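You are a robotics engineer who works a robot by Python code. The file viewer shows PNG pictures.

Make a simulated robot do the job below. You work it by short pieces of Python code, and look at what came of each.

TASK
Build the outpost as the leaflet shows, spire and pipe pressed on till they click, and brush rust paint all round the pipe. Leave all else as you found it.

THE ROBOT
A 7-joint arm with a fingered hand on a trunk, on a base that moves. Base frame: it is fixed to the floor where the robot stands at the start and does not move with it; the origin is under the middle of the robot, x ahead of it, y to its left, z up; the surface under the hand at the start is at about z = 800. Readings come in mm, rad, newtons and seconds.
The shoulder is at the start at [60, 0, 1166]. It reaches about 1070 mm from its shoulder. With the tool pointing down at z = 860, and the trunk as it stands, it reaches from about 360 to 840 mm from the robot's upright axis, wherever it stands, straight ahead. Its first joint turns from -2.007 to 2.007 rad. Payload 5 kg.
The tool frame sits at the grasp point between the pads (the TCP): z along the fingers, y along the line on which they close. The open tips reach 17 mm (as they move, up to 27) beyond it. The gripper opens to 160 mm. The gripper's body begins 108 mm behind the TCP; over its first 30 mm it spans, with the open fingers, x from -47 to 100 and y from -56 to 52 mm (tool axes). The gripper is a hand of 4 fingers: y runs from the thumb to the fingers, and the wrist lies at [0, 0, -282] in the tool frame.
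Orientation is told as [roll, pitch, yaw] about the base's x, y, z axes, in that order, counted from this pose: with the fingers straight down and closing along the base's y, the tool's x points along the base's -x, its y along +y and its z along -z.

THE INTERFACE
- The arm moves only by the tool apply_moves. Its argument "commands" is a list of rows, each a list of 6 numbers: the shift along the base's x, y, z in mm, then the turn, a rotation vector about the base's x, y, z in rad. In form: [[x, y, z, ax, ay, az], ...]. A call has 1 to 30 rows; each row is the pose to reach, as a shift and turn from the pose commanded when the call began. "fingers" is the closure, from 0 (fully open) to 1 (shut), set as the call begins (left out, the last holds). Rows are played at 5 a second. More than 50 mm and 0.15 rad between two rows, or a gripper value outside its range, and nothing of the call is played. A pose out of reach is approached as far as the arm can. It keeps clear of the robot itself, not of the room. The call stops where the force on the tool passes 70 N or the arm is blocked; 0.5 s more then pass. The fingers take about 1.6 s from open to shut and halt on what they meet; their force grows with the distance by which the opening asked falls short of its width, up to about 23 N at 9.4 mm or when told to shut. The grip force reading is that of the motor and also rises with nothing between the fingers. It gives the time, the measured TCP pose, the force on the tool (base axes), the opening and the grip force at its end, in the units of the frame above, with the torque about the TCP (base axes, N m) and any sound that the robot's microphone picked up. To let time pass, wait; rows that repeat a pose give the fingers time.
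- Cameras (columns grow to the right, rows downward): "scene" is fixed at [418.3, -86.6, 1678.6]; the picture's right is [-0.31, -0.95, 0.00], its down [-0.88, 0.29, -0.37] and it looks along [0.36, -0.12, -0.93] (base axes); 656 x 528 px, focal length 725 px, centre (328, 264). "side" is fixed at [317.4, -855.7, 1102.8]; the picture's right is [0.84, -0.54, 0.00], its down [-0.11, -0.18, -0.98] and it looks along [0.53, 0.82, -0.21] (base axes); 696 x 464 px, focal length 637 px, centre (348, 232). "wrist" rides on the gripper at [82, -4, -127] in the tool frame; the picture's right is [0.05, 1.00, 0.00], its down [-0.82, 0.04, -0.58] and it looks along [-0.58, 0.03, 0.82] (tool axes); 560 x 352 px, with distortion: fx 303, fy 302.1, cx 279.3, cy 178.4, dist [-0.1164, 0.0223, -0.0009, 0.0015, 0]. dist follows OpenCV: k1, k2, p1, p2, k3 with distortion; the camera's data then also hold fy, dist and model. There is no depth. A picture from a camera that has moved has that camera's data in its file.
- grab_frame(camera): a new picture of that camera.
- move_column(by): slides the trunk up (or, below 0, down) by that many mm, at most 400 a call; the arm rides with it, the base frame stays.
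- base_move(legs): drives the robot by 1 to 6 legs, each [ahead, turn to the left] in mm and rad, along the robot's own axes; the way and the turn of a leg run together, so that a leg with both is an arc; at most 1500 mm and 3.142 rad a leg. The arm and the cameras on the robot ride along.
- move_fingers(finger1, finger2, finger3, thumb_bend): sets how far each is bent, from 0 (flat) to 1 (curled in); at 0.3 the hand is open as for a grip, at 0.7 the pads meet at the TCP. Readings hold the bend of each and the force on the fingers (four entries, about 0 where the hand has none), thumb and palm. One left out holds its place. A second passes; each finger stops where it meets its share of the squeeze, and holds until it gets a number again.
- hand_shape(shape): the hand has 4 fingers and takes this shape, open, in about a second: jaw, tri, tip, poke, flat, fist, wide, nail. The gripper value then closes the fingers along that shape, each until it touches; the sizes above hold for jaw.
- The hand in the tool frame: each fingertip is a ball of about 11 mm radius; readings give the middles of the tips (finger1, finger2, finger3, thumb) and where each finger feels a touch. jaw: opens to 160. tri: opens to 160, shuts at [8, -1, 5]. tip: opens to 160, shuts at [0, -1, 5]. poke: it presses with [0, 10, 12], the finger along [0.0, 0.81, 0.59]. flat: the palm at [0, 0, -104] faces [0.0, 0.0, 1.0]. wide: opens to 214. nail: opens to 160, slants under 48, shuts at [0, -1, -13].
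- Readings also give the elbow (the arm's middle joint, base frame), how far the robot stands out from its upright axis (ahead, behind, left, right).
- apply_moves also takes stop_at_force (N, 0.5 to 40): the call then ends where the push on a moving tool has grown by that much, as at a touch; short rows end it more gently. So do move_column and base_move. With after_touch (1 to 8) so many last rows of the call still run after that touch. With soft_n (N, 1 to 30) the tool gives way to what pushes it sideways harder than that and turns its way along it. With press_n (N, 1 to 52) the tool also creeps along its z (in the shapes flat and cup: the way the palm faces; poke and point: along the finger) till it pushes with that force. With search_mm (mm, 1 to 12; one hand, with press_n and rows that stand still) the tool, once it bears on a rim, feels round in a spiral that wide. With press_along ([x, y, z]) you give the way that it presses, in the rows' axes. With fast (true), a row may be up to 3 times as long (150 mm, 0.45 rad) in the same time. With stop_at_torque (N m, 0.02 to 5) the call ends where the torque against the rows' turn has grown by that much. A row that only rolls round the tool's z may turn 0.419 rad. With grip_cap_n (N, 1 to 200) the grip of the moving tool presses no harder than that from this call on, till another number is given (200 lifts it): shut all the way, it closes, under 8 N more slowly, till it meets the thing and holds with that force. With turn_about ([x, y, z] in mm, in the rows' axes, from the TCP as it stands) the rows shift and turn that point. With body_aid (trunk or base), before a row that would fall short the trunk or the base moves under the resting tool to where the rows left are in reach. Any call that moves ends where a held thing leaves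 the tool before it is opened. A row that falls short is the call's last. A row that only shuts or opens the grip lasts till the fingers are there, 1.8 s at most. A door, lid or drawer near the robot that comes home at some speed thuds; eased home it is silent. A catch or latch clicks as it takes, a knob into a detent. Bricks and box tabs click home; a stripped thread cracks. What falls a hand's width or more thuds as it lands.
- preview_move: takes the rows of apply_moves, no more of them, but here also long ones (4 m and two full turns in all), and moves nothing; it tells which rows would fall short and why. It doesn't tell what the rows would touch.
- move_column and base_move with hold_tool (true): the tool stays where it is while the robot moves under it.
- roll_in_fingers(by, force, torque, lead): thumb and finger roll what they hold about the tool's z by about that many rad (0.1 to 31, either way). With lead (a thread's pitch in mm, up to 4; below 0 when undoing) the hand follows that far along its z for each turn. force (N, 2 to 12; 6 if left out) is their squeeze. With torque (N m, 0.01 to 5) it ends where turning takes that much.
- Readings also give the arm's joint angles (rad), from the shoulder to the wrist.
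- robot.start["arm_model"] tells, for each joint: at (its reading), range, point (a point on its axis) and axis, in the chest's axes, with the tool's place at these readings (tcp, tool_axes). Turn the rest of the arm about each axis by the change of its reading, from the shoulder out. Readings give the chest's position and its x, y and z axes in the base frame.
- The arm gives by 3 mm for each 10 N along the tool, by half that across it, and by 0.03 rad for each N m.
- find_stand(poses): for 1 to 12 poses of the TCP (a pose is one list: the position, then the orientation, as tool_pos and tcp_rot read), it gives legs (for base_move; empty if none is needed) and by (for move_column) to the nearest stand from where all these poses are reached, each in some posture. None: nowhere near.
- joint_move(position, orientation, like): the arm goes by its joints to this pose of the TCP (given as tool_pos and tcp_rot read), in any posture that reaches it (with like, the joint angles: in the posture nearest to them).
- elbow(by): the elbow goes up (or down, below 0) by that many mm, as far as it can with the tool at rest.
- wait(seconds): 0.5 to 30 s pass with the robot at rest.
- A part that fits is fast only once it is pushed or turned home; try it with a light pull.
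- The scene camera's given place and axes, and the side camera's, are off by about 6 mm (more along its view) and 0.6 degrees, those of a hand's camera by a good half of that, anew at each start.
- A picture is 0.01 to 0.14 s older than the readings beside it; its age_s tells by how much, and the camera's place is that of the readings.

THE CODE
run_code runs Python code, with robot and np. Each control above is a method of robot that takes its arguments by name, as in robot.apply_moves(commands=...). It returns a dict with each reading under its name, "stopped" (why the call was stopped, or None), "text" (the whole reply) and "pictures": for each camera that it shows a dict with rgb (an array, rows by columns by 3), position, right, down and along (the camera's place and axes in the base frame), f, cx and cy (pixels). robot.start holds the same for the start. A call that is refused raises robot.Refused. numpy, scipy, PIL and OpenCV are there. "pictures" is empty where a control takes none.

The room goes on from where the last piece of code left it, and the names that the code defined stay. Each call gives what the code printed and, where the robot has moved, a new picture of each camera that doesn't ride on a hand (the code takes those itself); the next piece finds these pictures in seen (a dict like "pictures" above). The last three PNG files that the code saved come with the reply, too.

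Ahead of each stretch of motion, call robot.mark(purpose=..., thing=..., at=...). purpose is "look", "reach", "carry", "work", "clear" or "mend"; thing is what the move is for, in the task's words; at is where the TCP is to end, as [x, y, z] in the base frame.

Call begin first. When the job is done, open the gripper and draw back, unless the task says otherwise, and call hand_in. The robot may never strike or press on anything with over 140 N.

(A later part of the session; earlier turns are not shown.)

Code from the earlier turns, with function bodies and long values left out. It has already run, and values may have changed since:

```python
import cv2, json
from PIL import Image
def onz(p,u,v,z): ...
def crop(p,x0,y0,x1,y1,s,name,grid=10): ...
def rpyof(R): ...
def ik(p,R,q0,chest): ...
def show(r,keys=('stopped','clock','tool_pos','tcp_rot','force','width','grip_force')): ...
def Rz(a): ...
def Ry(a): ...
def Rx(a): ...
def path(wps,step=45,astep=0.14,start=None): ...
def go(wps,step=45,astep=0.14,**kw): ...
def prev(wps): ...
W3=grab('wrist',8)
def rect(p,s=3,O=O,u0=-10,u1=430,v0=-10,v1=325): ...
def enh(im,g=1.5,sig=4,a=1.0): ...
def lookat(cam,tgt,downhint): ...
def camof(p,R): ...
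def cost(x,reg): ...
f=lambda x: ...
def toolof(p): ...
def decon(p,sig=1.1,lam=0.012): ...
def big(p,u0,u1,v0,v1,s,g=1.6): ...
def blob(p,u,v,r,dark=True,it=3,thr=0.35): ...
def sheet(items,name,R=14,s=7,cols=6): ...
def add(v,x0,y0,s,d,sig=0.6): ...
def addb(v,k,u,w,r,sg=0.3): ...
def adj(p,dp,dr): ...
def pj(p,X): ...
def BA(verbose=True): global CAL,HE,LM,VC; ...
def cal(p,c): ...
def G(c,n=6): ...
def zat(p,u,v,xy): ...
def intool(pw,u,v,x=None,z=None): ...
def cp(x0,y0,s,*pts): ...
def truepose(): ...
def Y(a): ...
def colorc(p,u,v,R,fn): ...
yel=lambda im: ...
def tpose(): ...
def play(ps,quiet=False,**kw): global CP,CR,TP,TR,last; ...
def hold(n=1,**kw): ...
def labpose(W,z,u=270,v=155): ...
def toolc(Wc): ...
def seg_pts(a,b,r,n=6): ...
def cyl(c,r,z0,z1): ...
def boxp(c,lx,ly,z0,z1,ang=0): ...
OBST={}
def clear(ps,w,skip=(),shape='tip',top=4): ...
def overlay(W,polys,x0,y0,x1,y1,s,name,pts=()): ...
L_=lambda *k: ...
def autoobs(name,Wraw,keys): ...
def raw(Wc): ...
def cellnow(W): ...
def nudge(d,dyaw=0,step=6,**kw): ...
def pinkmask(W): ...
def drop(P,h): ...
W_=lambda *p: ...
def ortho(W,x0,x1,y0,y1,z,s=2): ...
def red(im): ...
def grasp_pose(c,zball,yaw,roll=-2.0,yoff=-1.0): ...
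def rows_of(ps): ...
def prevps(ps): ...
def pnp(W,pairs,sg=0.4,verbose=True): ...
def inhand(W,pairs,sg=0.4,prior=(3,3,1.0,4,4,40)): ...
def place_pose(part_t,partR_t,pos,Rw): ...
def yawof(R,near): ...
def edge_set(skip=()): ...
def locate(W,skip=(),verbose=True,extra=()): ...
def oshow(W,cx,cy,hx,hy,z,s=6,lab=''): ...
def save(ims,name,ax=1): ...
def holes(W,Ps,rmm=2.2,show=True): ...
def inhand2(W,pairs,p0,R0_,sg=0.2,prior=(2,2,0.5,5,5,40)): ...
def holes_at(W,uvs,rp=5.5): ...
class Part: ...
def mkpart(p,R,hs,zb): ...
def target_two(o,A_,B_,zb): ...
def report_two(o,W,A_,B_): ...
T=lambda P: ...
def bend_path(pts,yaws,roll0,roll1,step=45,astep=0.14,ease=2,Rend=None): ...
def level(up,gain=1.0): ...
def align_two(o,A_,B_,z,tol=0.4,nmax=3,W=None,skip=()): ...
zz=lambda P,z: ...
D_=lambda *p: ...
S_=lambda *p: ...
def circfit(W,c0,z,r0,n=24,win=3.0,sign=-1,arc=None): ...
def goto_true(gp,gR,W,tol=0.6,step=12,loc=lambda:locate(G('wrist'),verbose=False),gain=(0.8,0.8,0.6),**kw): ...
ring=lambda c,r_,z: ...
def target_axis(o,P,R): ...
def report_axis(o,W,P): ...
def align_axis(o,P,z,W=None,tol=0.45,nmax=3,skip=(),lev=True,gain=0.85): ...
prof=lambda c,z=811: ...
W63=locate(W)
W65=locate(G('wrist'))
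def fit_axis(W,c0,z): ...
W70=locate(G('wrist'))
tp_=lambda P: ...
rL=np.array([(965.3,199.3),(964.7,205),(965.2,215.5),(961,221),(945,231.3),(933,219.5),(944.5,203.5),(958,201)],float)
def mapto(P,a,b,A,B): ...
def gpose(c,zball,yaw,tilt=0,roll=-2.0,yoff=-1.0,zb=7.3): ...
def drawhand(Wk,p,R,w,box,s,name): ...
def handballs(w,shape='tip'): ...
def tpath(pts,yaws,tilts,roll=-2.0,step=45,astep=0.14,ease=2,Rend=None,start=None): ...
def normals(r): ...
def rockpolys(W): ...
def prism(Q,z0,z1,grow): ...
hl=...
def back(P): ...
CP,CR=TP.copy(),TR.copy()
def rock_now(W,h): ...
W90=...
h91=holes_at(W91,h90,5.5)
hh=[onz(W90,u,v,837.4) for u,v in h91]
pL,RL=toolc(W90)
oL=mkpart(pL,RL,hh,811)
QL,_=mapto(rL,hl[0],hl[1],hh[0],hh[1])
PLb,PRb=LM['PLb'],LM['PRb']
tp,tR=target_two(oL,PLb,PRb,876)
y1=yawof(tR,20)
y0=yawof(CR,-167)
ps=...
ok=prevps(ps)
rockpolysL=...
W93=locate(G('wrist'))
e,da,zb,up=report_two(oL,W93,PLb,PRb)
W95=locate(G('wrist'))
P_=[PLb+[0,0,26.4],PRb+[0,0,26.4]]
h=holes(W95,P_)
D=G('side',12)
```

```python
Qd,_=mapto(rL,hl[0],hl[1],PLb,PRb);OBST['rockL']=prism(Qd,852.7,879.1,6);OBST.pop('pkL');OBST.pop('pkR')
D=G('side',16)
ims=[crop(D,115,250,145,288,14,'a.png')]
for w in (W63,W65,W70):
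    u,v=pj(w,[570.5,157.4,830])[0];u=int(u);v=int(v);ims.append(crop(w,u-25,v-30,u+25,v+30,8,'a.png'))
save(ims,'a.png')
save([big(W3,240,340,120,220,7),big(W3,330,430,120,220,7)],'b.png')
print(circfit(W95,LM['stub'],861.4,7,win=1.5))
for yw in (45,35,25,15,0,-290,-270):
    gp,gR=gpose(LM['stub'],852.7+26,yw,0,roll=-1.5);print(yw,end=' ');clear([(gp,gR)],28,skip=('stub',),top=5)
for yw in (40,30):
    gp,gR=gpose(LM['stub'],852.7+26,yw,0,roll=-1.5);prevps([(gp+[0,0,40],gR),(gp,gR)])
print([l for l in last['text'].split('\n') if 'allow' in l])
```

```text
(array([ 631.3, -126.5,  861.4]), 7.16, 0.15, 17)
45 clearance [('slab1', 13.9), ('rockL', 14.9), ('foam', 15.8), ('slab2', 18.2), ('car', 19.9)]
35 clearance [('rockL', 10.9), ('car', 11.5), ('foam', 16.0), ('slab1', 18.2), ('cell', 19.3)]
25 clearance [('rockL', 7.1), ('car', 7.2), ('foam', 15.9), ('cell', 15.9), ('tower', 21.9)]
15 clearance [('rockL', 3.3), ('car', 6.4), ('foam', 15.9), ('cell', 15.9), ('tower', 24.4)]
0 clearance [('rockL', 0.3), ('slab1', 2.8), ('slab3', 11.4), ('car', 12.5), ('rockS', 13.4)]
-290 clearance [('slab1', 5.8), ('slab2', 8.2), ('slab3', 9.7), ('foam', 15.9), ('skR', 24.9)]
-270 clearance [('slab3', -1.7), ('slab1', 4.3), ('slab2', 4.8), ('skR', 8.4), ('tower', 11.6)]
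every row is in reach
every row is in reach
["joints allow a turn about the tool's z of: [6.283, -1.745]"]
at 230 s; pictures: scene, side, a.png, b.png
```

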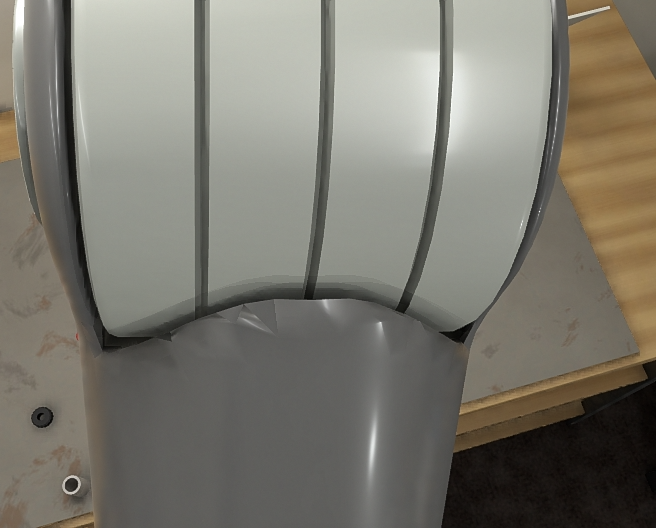

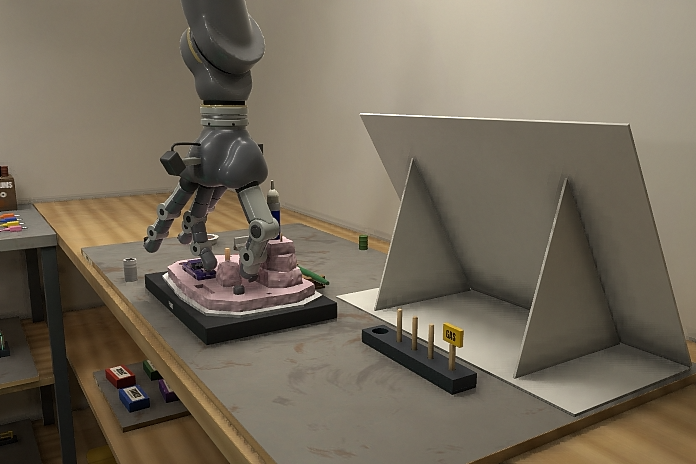

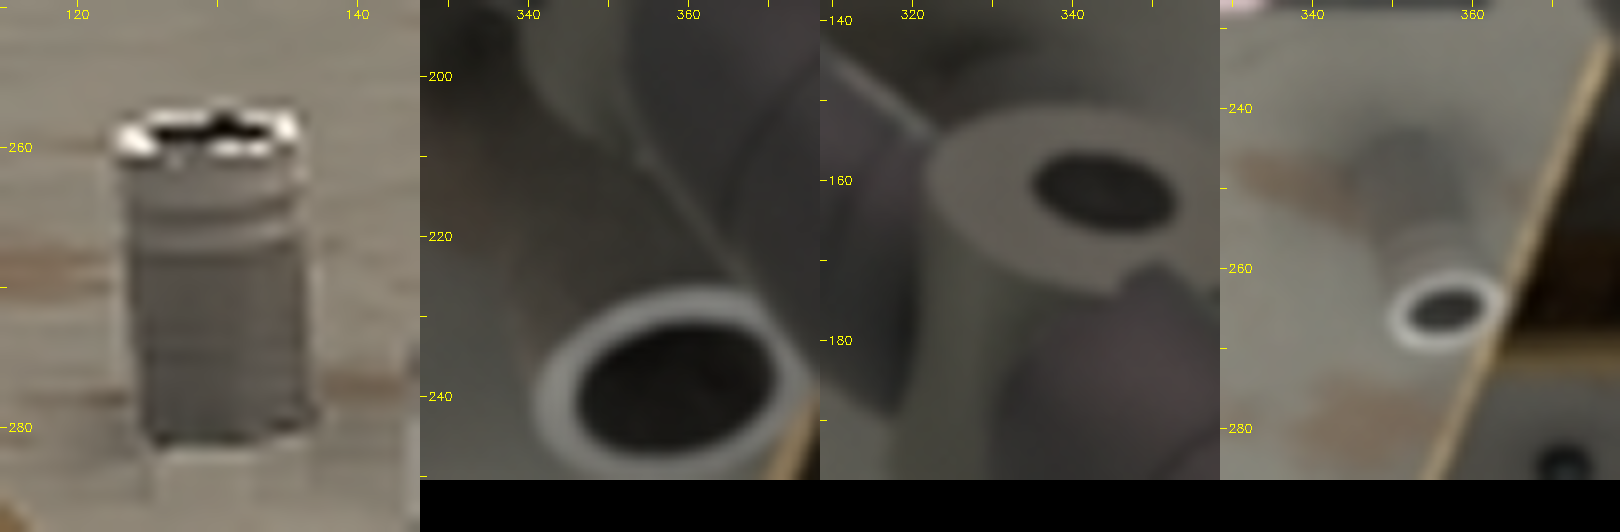

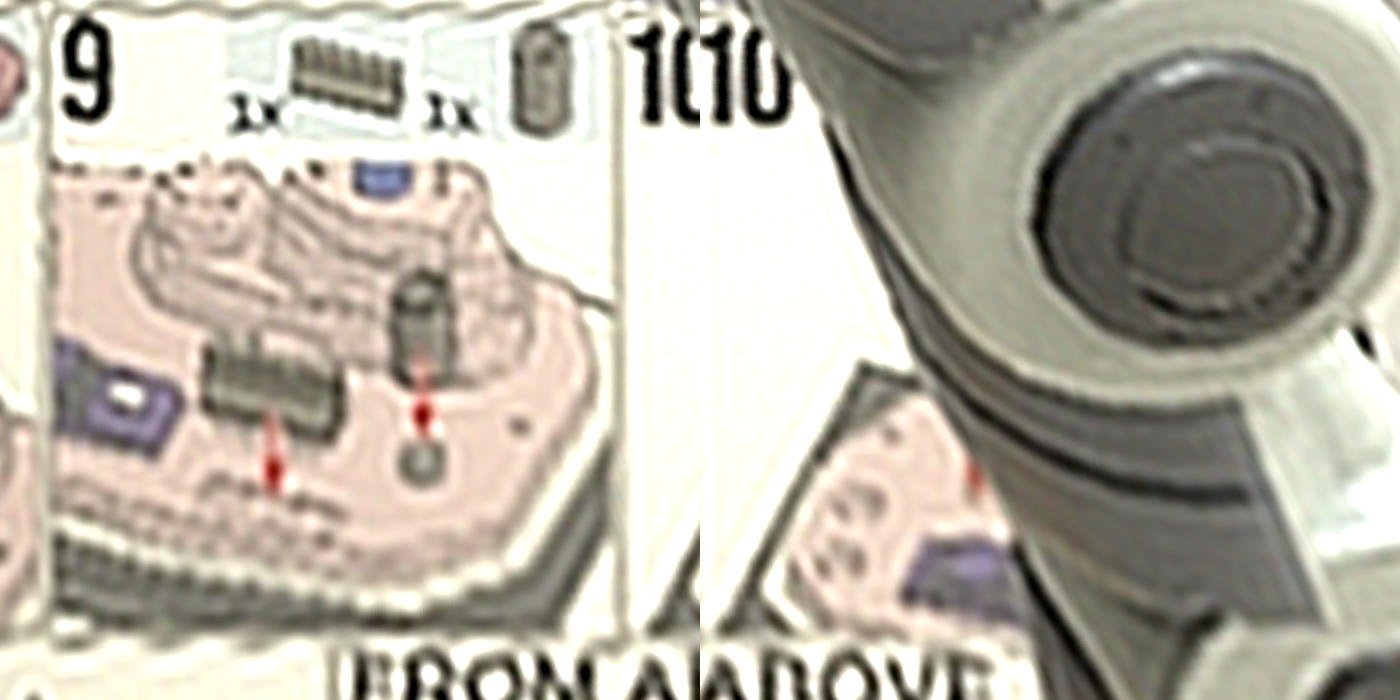

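```python
PIPE=np.array([570.5,157.4,844.6])
gp,gR=gpose(PIPE,811+25,40,0,roll=-1.5,yoff=-1.3);hp=gp+[0,0,32]
y0=yawof(CR,20)
ps=tpath([CP+[-1,0,30],[615,-10,930],[578,130,910],hp],[y0,y0,30,40,40],[0]*5,roll=-1.5,Rend=gR)
clear(ps,51,top=5);print(len(ps))
if prevps(ps):
    k=3
    play(ps[:k],quiet=True) if False else None
    robot.mark(purpose='reach',thing='pipe',at=[float(a) for a in gp])
    r=play(ps)
    W96=locate(G('wrist'));Image.fromarray(cv2.resize(W96['rgb'],None,fx=2,fy=2,interpolation=cv2.INTER_CUBIC)).save('w.png')
    ci=circfit(W96,PIPE,844.6,7.5,win=2);co=circfit(W96,PIPE,844.6,10.5,win=1.5,sign=1);print(ci,co)
    overlay(W96,[ring(ci[0],ci[1],844.6),ring(ci[0],co[1],844.6),ring(ci[0],co[1],811)],230,80,320,180,9,'a.png')
```

```text
clearance [('rockL', 10.7), ('slab2', 11.4), ('slab3', 12.4), ('slab1', 13.7), ('car', 13.8)]
9
every row is in reach
t 232.7 true [570.5 157.4 874.9] err [ 0.7 -0.8 -0.4] [-5.  0. -2.] F [0.8, 0.4, -0.5] w 51.0 grip 0.1 ff [0.0, 0.0, 0.2, 0.0, 0.0, 0.1] 
locate [-0.3 -0.5 -0.8] [0.2 0.1 0.2] [('H1', 0.1, -0.0)] {'B1': (12, -0.1), 'B2': (12, 0.1)}
(array([570. , 157.6, 844.6]), 7.28, 0.02, 24) (array([570.3, 158. , 844.6]), 10.3, 0.22, 15)
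at 233 s; pictures: scene, side, w.png, a.png
```

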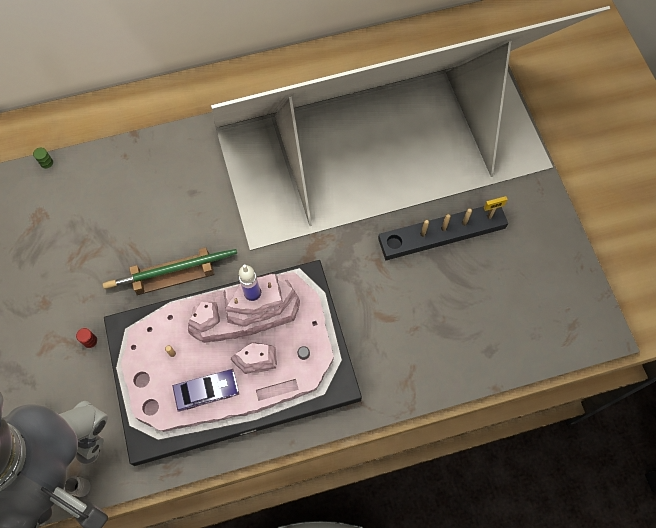

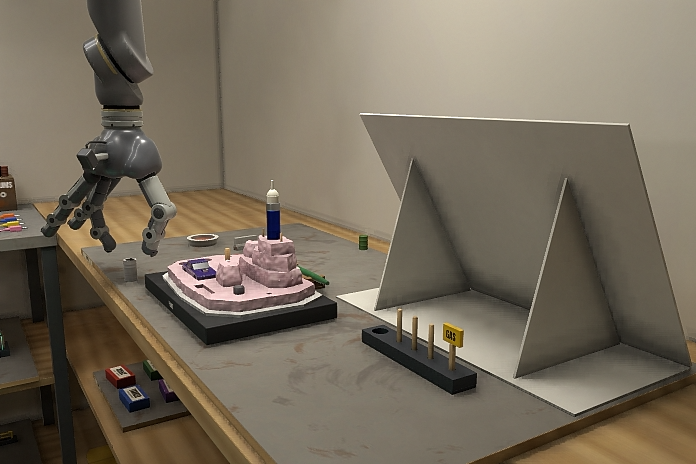

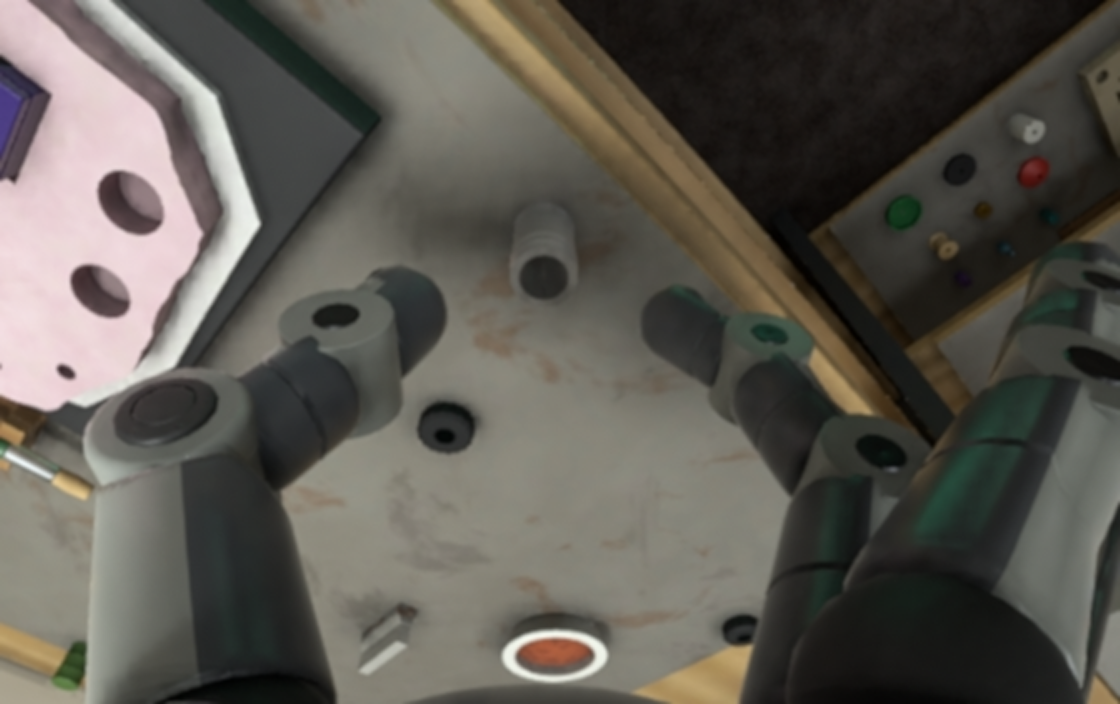

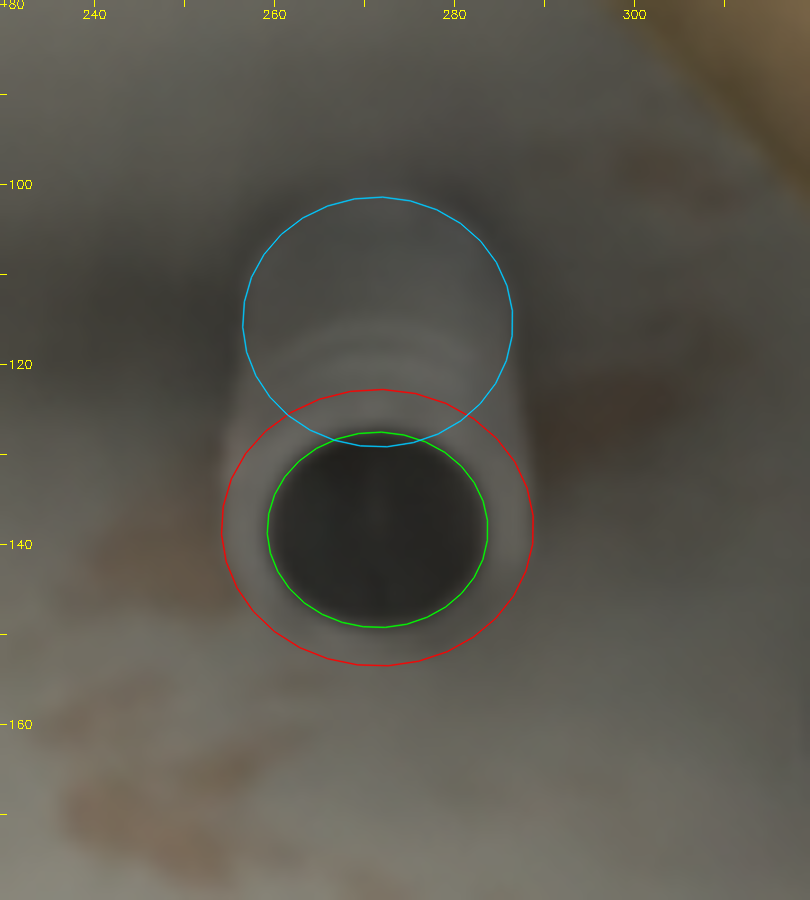

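```python
PIPE=np.array([570.0,157.6,844.6])
gp,gR=gpose(PIPE,811+25,40,0,roll=-1.5,yoff=-1.3)
err=toolc(W96)[0]-CP
r=go([(gp-err*[0.8,0.8,0.6],gR)],step=11,fingers=0.77)
W97=locate(G('wrist'));ci=circfit(W97,PIPE,844.6,7.3,win=2);p,R=toolc(W97);off=R.T@(np.r_[ci[0][:2],836]-p);print(ci,off)
if abs(off[0])>0.9:
    nudge(R[:,0]*off[0]*0.7,quiet=True);W97=locate(G('wrist'));ci=circfit(W97,PIPE,844.6,7.3,win=2);p,R=toolc(W97);off=R.T@(np.r_[ci[0][:2],836]-p);print(ci,off)
r=hold(1,fingers=1.0,grip_cap_n=10);normals(r)
W98=locate(G('wrist'));c98=circfit(W98,PIPE,844.6,7.3,win=2);print(c98)
save([crop(W97,220,110,330,210,6,'a.png'),crop(W98,220,110,330,210,6,'a.png')],'a.png')
```

```text
t 233.8 true [569.6 158.9 842.6] err [ 0.7 -0.7 -1.5] [-2.  2. -4.] F [-0.6, 0.1, 0.6] w 37.5 grip 0.0 ff [0.0, 0.1, 0.0, 0.1, 0.1, 0.1] 
locate [ 0.3  0.2 -0.2] [-0.1  0.1  0. ] [] {'B1': (8, -0.1), 'B2': (10, 0.1)}
(array([570.5, 157.9, 844.6]), 7.31, 0.03, 24) [ 0.3 -1.4  6.3]
t 235.3 true [569.8 159.2 842.2] err [ 0.8 -0.4 -1.8] [-2.  2. -4.] F [0.2, 0.2, 0.3] w 17.4 grip 10.0 ff [0.0, 6.3, 0.1, 0.0, 6.3, 0.0] 
   >> mean force: [-0.07, 0.01, -0.13]
   >> touch: [-, [1.1, 9.2, 5.3], -, [1.4, -9.8, 4.0]]
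n [ 0.5 -0.9 -0. ] len 7.9 az -59 el 0
n [-0.7  0.7  0. ] len 11.8 az 135 el 1
locate [ 0.3  0.1 -0. ] [-0.1 -0.  -0. ] [] {'B1': (8, -0.1), 'B2': (10, 0.0)}
(array([569.4, 159.4, 844.6]), 7.3, 0.07, 24)
at 235 s; pictures: scene, side, a.png
```

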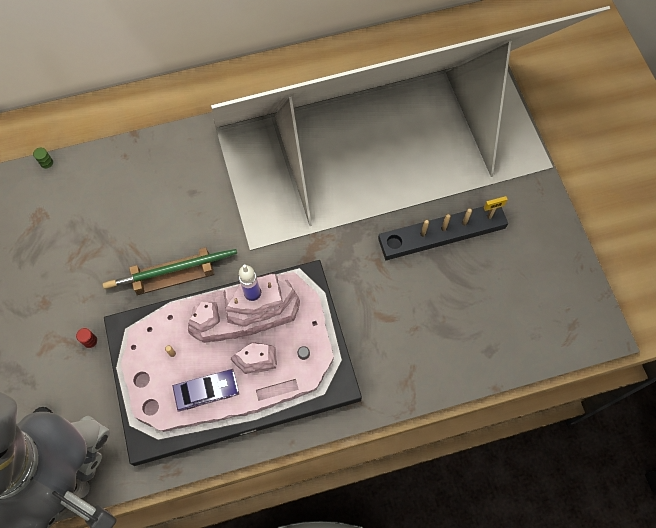

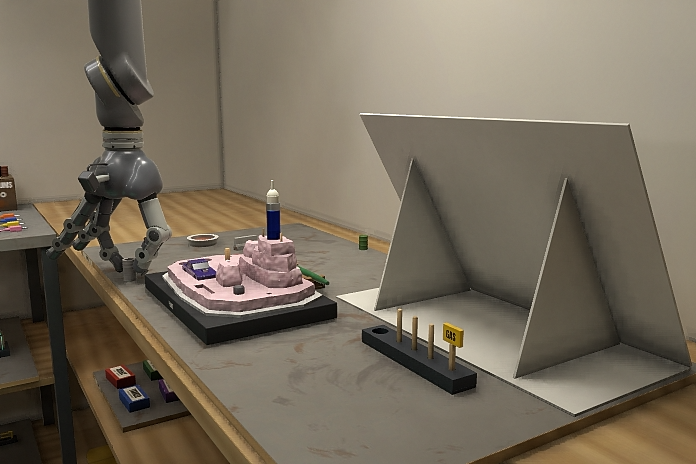

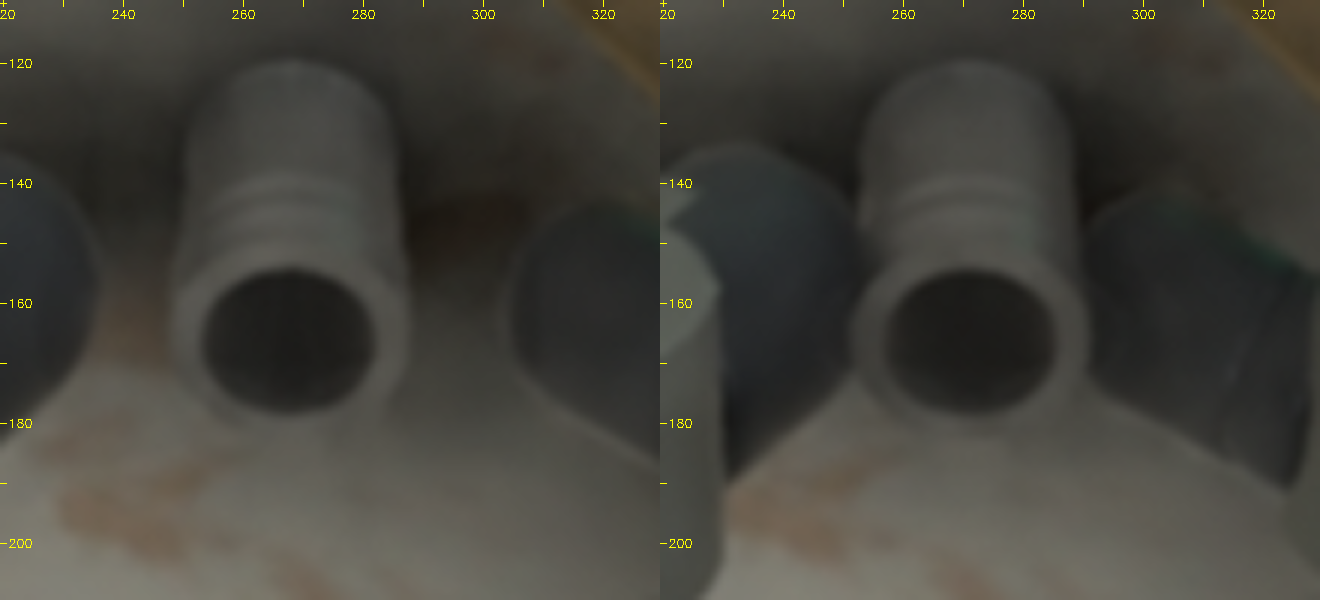

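```python
p,R=toolc(W98);pp=Part();pp.top=R.T@(c98[0]-p);pp.bot=R.T@(np.r_[c98[0][:2]+[0.1,-0.1],811]-p);p98,R98=p,R
STUB=np.array([631.8,-126.4,861.5])
tp,tR=target_axis(pp,STUB+[0,0,14],CR);print(tp)
robot.mark(purpose='carry',thing='pipe',at=[float(a) for a in tp-[0,0,22]])
ps=tpath([CP+[0,-1,45],[578,90,925],[598,-60,930],[628,-122,922],tp],[40]*6,[0]*6,roll=-1.5,step=36,Rend=tR)
OBST.pop('pipe');clear(ps,18,top=5)
if prevps(ps):
    r=play(ps);normals(r)
    W99=locate(G('wrist'));report_axis(pp,W99,STUB)
    p,R=toolc(W99);b=p+R@pp.bot;t=p+R@pp.top
    print('top now',circfit(W99,t,t[2],7.3,win=2),t)
    overlay(W99,[ring(STUB,7.1,861.5),ring(STUB,7.1,852.7),ring(b,10.3,b[2]),ring(t,7.3,t[2])],230,85,320,190,9,'a.png')
    D=G('side',12);overlay(D,[ring(STUB,7.1,861.5),ring(STUB,7.1,852.7),ring(b,10.3,b[2]),ring(t,7.3,t[2])],215,240,260,300,14,'d.png')
```

```text
[ 632.5 -126.6  906.7]
clearance [('rockL', 24.1), ('slab2', 25.7), ('slab1', 28.0), ('stub', 29.9), ('slab3', 29.9)]
every row is in reach
t 238.4 true [ 631.7 -127.   905.2] err [-0.8 -0.4 -1.5] [ 1. -3. -0.] F [-1.3, -0.8, 0.6] w 15.9 grip 10.3 ff [0.0, 8.5, 0.0, 0.0, 8.5, 0.0] 
   >> touch: [-, [1.3, 10.2, 5.9], -, [0.1, -9.7, 3.7]]
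n [ 0.5 -0.8  0. ] len 7.4 az -58 el 2
n [-0.6  0.8  0.1] len 9.9 az 130 el 3
locate [ 0.2 -0.3 -0.8] [ 0.6 -0.6  0.3] [('H2', -0.2, -0.1), ('Q', -0.0, 0.1)] {'bB': (9, 0.1), 'bF': (9, 0.1), 'bL': (2, -0.3), 'bR': (3, -0.1)}
bottom [ 631.3 -127.2  873.2] off [0.5 0.8] tilt [-2. -0.]
top now (array([ 630.9, -126.7,  906.8]), 7.33, 0.05, 24) [ 631.2 -127.2  906.8]
at 238 s; pictures: scene, side, a.png, d.png
```

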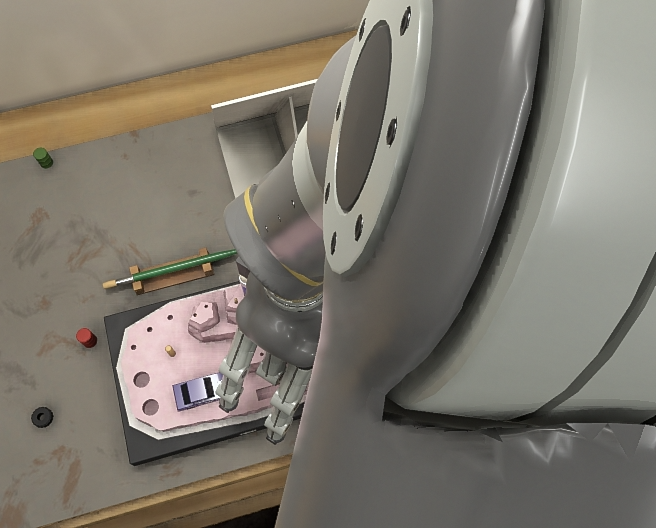

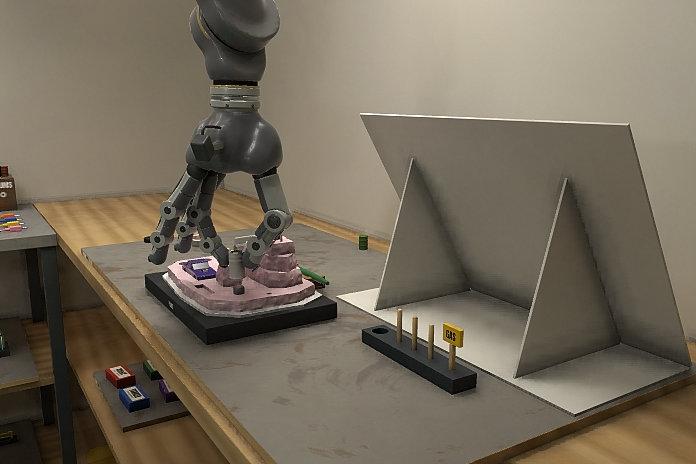

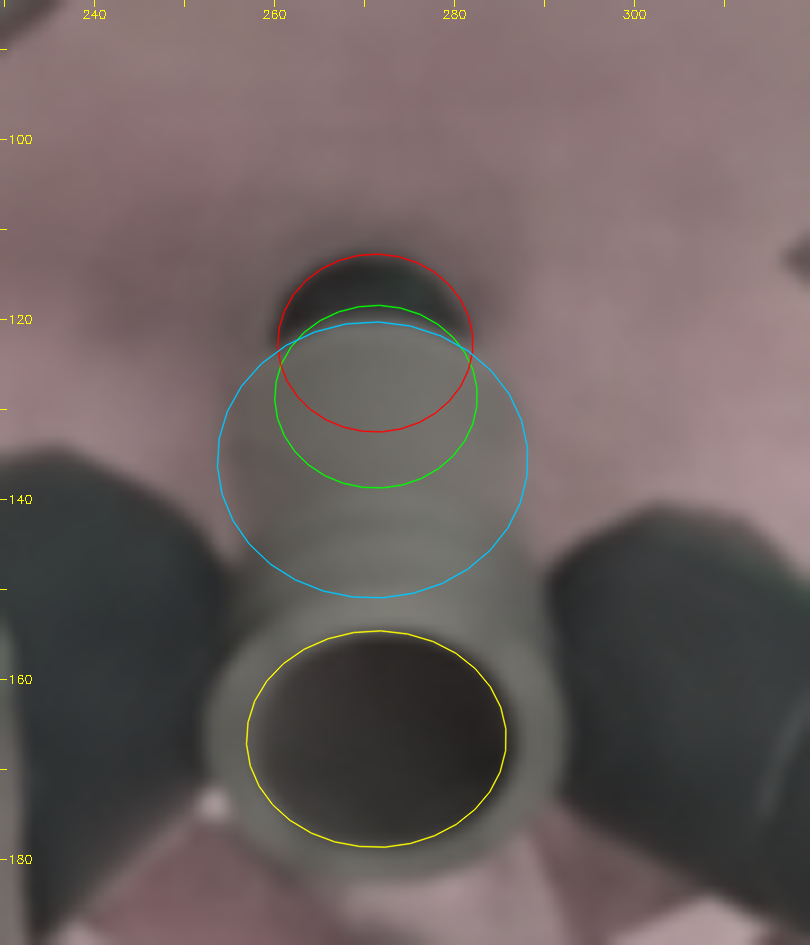

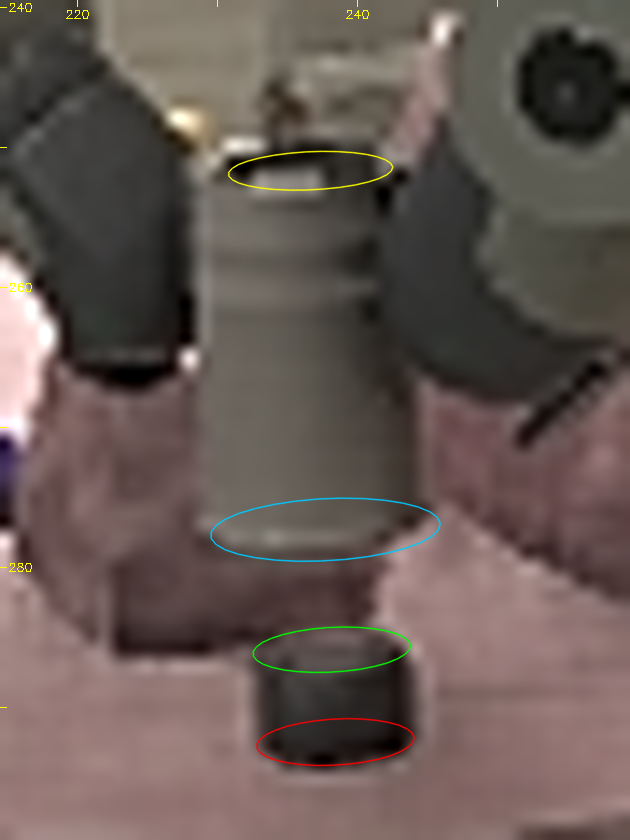

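```python
def redness(im): im=im.astype('f8');return (im[...,0]-im[...,1])/(im.sum(2)+30)*300
D=G('side',16);rd=redness(D['rgb']);g=D['rgb'].astype('f8').mean(2)
print('    ',np.arange(225,249))
for v in (262,268,271,274,276,287,289,291): print(v,g[v,225:249].round().astype(int))
for v in (268,271,274,276): print(v,rd[v,225:249].round().astype(int))
Wr=dict(W99);rr=np.clip(redness(W99['rgb'])*6+40,0,255);Wr['rgb']=np.stack([rr]*3,2).astype('u1')
overlay(Wr,[ring(b,10.3,b[2])],230,85,320,190,7,'a.png')
print(circfit(Wr,b,b[2],10.3,n=8,win=2.5,sign=-1,arc=(130,175)),circfit(Wr,b,b[2],10.3,n=8,win=2.5,sign=-1,arc=(265,310)))
for v in (128,131,134,137): print(v,rr[v,250:295].round().astype(int))
print(pj(W99,[b,t]))
```

```text
[225 226 227 228 229 230 231 232 233 234 235 236 237 238 239 240 241 242 243 244 245 246 247 248]
262 [ 38  29  22  11 114  96  92  91  91  89  86  80  73  62  55  46  21  41  48  50  49  49  48  46]
268 [ 92  95  91  78 100 103 100  99 100  97  93  89  84  78  71  65  58  58  31  57 108 103  97  70]
271 [ 90  87  90  84  98 101 100 101  99  97  94  90  84  79  75  70  67  60  54  55  93  89  94  91]
274 [ 78  84  93  97 107 101 102 102 101 100  96  93  90  85  82  80  77  67  57  58  89  86  90  89]
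276 [101  96  83  75  97 108 105 104 101 103  96  94  90  85  86  83  80  70  58  51  58 116 109  73]
287 [147 128 149 147 146 142 122 104  60  66  49  80  84  84  83  75  55  40  24  97 135 123 127 131]
289 [129 129 131 130 127 127 129 135  72  43  57  64  52  51  49  38  35  34  27  70 127 102 106 108]
291 [128 129 131 129 129 124 129 146  79  40  46  48  45  39  37  37  38  30  19  63 122 107 104 111]
268 [17 18 21 20 11  6  5  5  5  5  6  5  5  6  6  7  9 10 22 21 18 20 20 21]
271 [22 24 22 20 12  7  5  5  5  5  6  5  5  6  6  8  9 11 16 21 21 28 30 32]
274 [24 23 21 20 13  8  5  4  5  5  6  6  6  6  6  7  8 10 14 18 19 26 29 29]
276 [19 20 22 22 13  8  6  5  5  4  6  6  6  6  6  6  9 11 15 21 27 19 23 33]
(array([ 631.9, -128.2,  873.2]), 11.21, 0.04, 8) (array([ 630.3, -127. ,  873.2]), 10.66, 0.07, 8)
128 [146 148 145 143 137 125 110  92  80  69  69  63  57  51  57  51  51  51  51  50  45  50  45  50  45  50  50  50  50  60  55  55  55  60  65  79  92 117 123 134 133 133 132 128 133]
131 [151 145 142 135 125 113  98  86  81  81  75  69  63  62  51  56  56  51  56  56  56  50  50  50  50  50  50  55  55  55  55  55  55  60  60  65  79  93 113 128 130 138 133 129 129]
134 [148 145 142 135 125 115 100  95  88  76  75  69  68  62  62  62  51  51  51  56  50  55  50  50  55  55  55  55  60  60  60  64  59  65  65  74  79  87 108 120 132 137 131 131 130]
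137 [142 142 144 135 122 116 104 100  88  82  76  76  70  64  63  63  62  57  56  56  56  56  50  50  50  50  55  55  55  55  60  64  69  69  74  78  82  90 102 118 123 132 133 129 129]
[[270.9 136. ]
 [271.3 166.9]]
at 238 s; pictures: a.png
```

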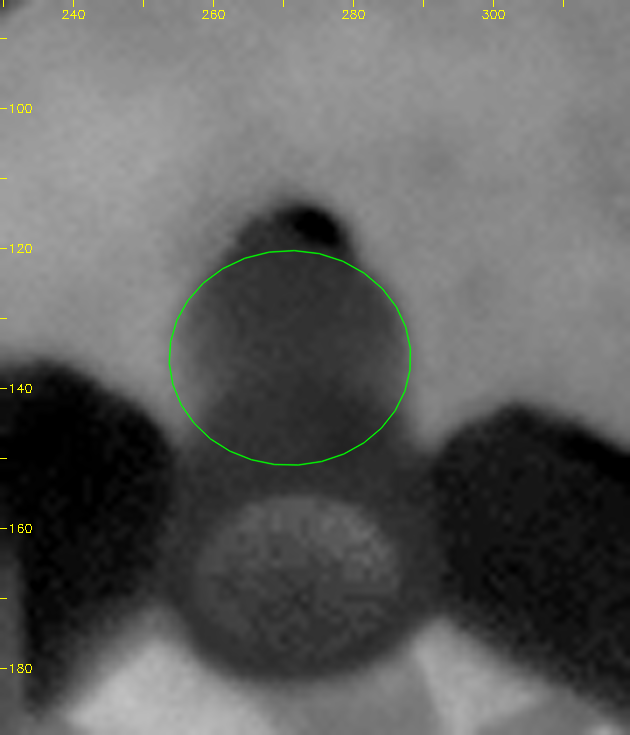

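```python
p,R=toolc(W99);d=W99['position']-b;d/=d[2];sh=R.T@(d*1.9)+[0,0.55,0];pp.bot=pp.bot+sh;pp.top=pp.top+sh
e,zb,up=report_axis(pp,W99,STUB)
r=go([(CP+np.array([*(0.85*e),864.0-zb]),CR)],step=6,quiet=True)
W100=locate(G('wrist'));e,zb,up=report_axis(pp,W100,STUB)
p,R=toolc(W100);b=p+R@pp.bot;t=p+R@pp.top
D=G('side',16);g=D['rgb'].astype('f8').mean(2)
print('    ',np.arange(225,249))
for v in (272,276,279,281,283,284,285,286,287,288,289,291): print(v,g[v,225:249].round().astype(int))
print(pj(D,[b,STUB]))
overlay(W100,[ring(STUB,7.1,852.7),ring(b,10.1,b[2]),ring(t,7.3,t[2])],230,85,320,190,7,'a.png')
overlay(D,[ring(STUB,7.1,852.7),ring(b,10.1,b[2]),ring(t,7.3,t[2])],215,250,260,300,14,'d.png')
```

```text
bottom [ 630.2 -127.5  875.1] off [1.6 1.1] tilt [-2. -0.]
locate [ 0.9 -0.5 -0.6] [ 0.1 -0.3 -0. ] [('H2', -0.0, -0.0)] {'bB': (8, 0.2), 'bF': (9, 0.2), 'bL': (2, -0.1), 'bR': (3, -0.1)}
bottom [ 632.1 -126.7  865.5] off [-0.3  0.3] tilt [-1.  3.]
     [225 226 227 228 229 230 231 232 233 234 235 236 237 238 239 240 241 242 243 244 245 246 247 248]
272 [ 53  49  53  62  68 101  99  95  93  92  90  89  84  80  74  66  56  50  43  43  41  41  49  48]
276 [ 85  84  71  57  61  77 108  97  96  95  94  93  88  86  80  78  69  69  64  56  52  86 109  93]
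279 [ 61  66  70  65  63  46 118  98  98  97  97  92  87  83  80  78  74  68  66  61  56  63 146 125]
281 [ 61  64  64  60  66  50 123  97  99  98  97  91  87  84  83  80  77  72  71  63  51  53 156 147]
283 [ 66  69  67  61  60  42 104 106 102 103 101  95  91  88  83  80  77  73  72  61  51  39 112 163]
284 [ 52  57  52  43  39  33 134 110 102 100  99  96  90  86  83  80  78  79  82  67  42  44 155 157]
285 [ 47  49  48  44  39  26  71 124 123 119 121 117 108 106 102 100 100 102  72  55  87 142 137 141]
286 [ 40  39  39  34  30  55  52  69  79  90  94  94  81  70  64  67  53  40  35 131 134 114 125 143]
287 [128 107 123 121 123 121 101 109  70  35  26  48  58  64  62  56  49  24  15  81 120 103 113 131]
288 [115 113 111 111 109 109 115 108  62  27  50  48  48  39  23  22  17  14  21  59 115 105 116 119]
289 [113 114 114 110 110 112 113 112  66  38  49  51  38  30  27  30  30  22  20  60 117  98 108 104]
291 [113 112 116 117 117 117 115 127  76  40  44  47  41  34  33  31  27  26  20  58 111  99 109 110]
[[238.4 282.9]
 [238.2 285.9]]
at 239 s; pictures: scene, side, a.png, d.png
```

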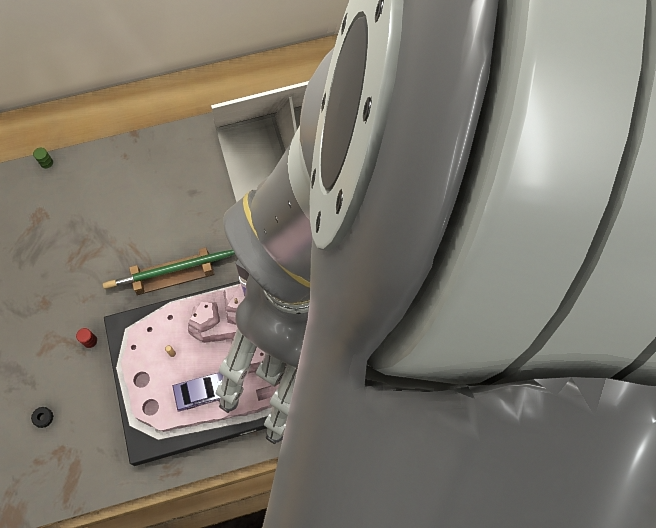

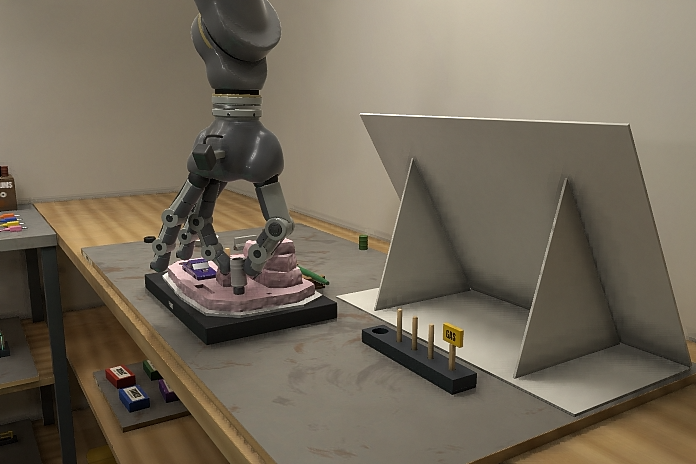

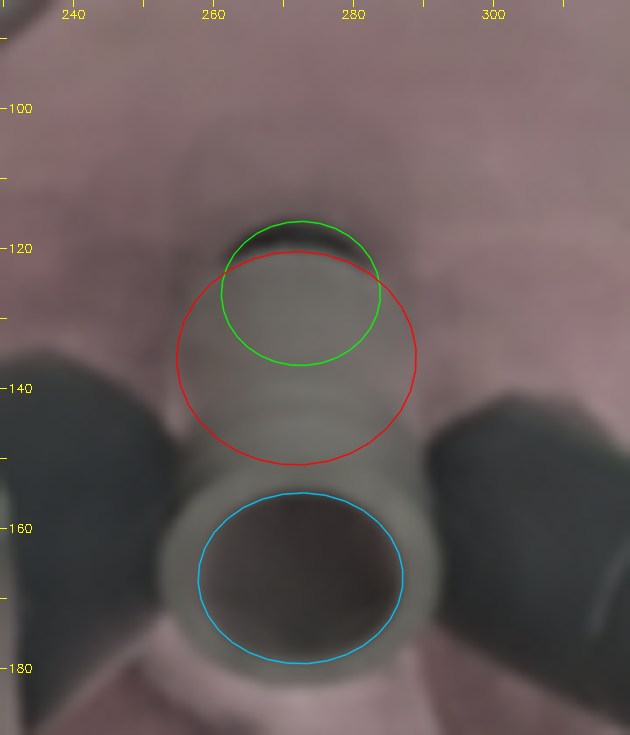

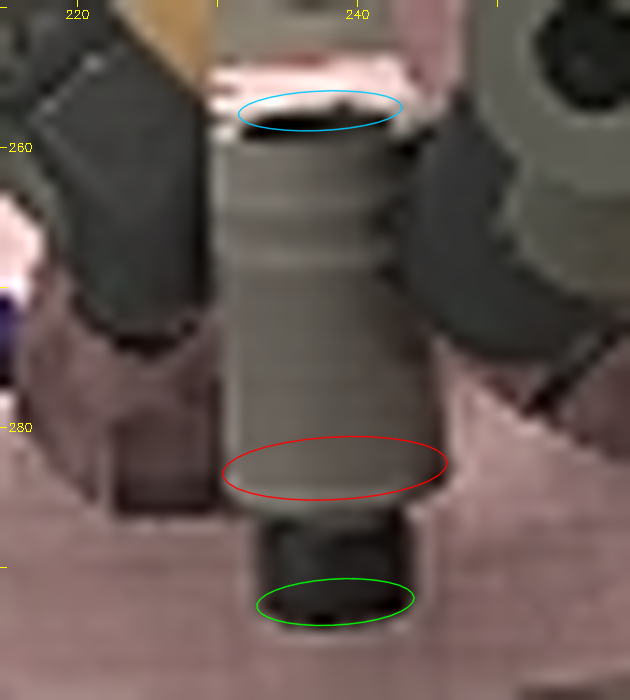

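```python
robot.mark(purpose='work',thing='pipe',at=[632.5,-126.5,884])
p=CP+[-0.45,0.0,0]
r=play([(p+[0,0,-z],CR) for z in (1.5,3,4.5,6,7.5,9,10.5,12,13.5)],stop_at_force=2.5);normals(r)
W101=locate(G('wrist'));e,zb,up=report_axis(pp,W101,STUB)
p,R=toolc(W101);b=p+R@pp.bot;t=p+R@pp.top
D=G('side',16)
overlay(W101,[ring(STUB,7.1,852.7),ring(b,10.1,b[2]),ring(t,7.3,t[2])],230,85,320,190,7,'a.png')
overlay(D,[ring(STUB,7.1,852.7),ring(b,10.1,b[2]),ring(t,7.3,t[2])],215,250,260,300,14,'d.png')
```

```text
t 241.6 true [ 633.6 -127.   884.7] err [ 0.3 -1.4  0. ] [-0. -2. -3.] F [0.1, 0.6, 1.6] w 15.9 grip 9.8 ff [0.0, 9.0, 0.0, 0.0, 8.7, 0.0] STOP stopped in row 9: the force on the tool changed by as much as was aske
   >> touch: [-, [1.1, 9.7, 5.8], -, [0.4, -10.7, 4.3]]
   >> heard: snap
n [ 0.6 -0.8  0.1] len 7.9 az -56 el 3
n [-0.7  0.8 -0. ] len 8.9 az 132 el -1
locate [ 0.1  0.4 -1.8] [ 0.5  0.2 -0.3] [('H2', 0.1, -0.1)] {'bB': (5, 0.2), 'bF': (9, 0.1), 'bL': (2, -0.2), 'bR': (3, -0.1)}
bottom [ 632.  -126.8  853.5] off [-0.2  0.4] tilt [-2.  1.]
at 242 s; pictures: scene, side, a.png, d.png
```

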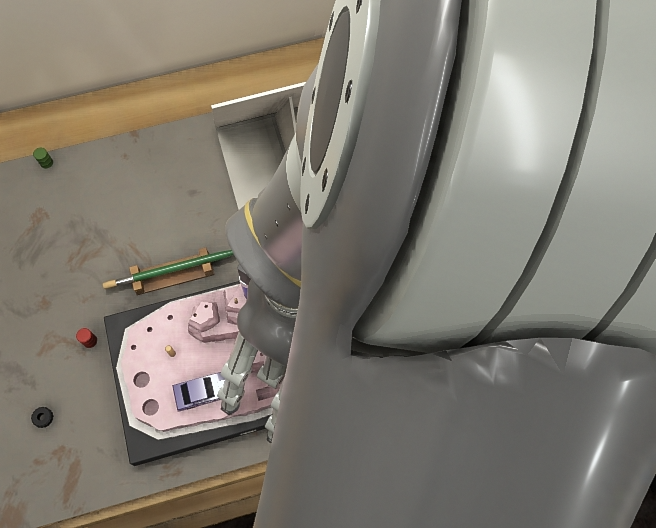

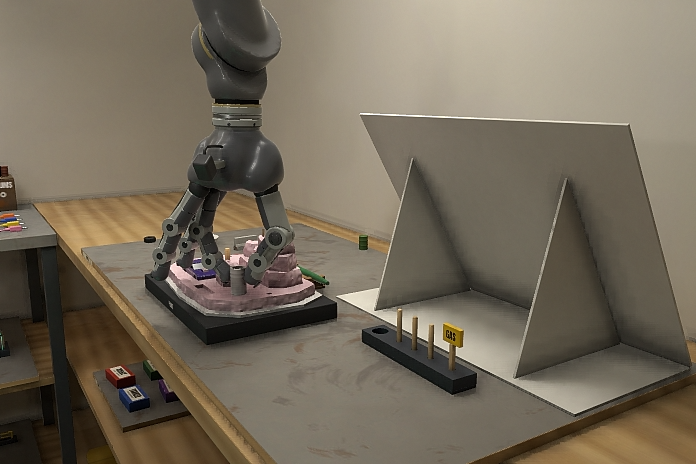

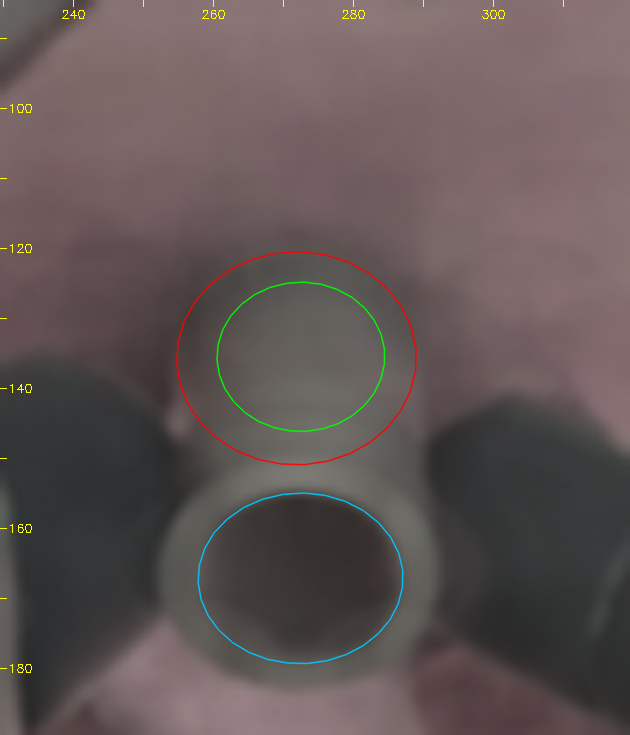

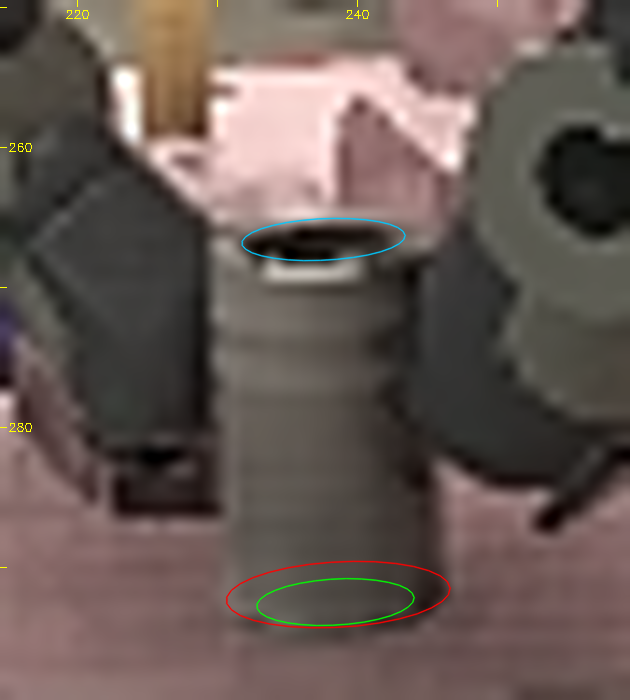

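```python
p=CP.copy()
r=play([(p+[0,0,-z],CR) for z in (1,2,3)],stop_at_force=6)
z0=TP[2];p=CP.copy()
r=play([(p+[0,0,z],CR) for z in (1.5,3,4.5,5.5,6.5)],stop_at_force=9 if r['force'][2]>5 else 6)
W102=locate(G('wrist'),verbose=False);print(circfit(W102,[631.8,-126.5],886.3,7.3,win=2))
D2=G('side',16);save([crop(D,220,255,255,300,12,'d.png'),crop(D2,220,255,255,300,12,'d.png')],'d.png')
```

```text
t 242.5 true [ 633.  -126.   883.7] err [-0.4 -0.3  2. ] [-1. -2. -1.] F [-0.7, -0.3, 6.8] w 16.0 grip 10.0 ff [0.1, 9.9, 0.0, 0.0, 9.5, 0.0] 
   >> touch: [-, [1.1, 9.9, 6.1], -, [0.8, -9.8, 3.9]]
t 243.7 true [ 633.8 -126.1  885.4] err [ 0.4 -0.5 -2.8] [ 0. -1. -0.] F [-1.0, -0.3, -6.0] w 15.4 grip 10.4 ff [0.1, 7.8, 0.0, 0.0, 7.8, 0.1] 
   >> touch: [-, [1.3, 9.7, 5.6], -, [1.1, -10.2, 2.5]]
(array([ 632.2, -126.4,  886.3]), 7.13, 0.19, 24)
at 244 s; pictures: scene, side, d.png
```

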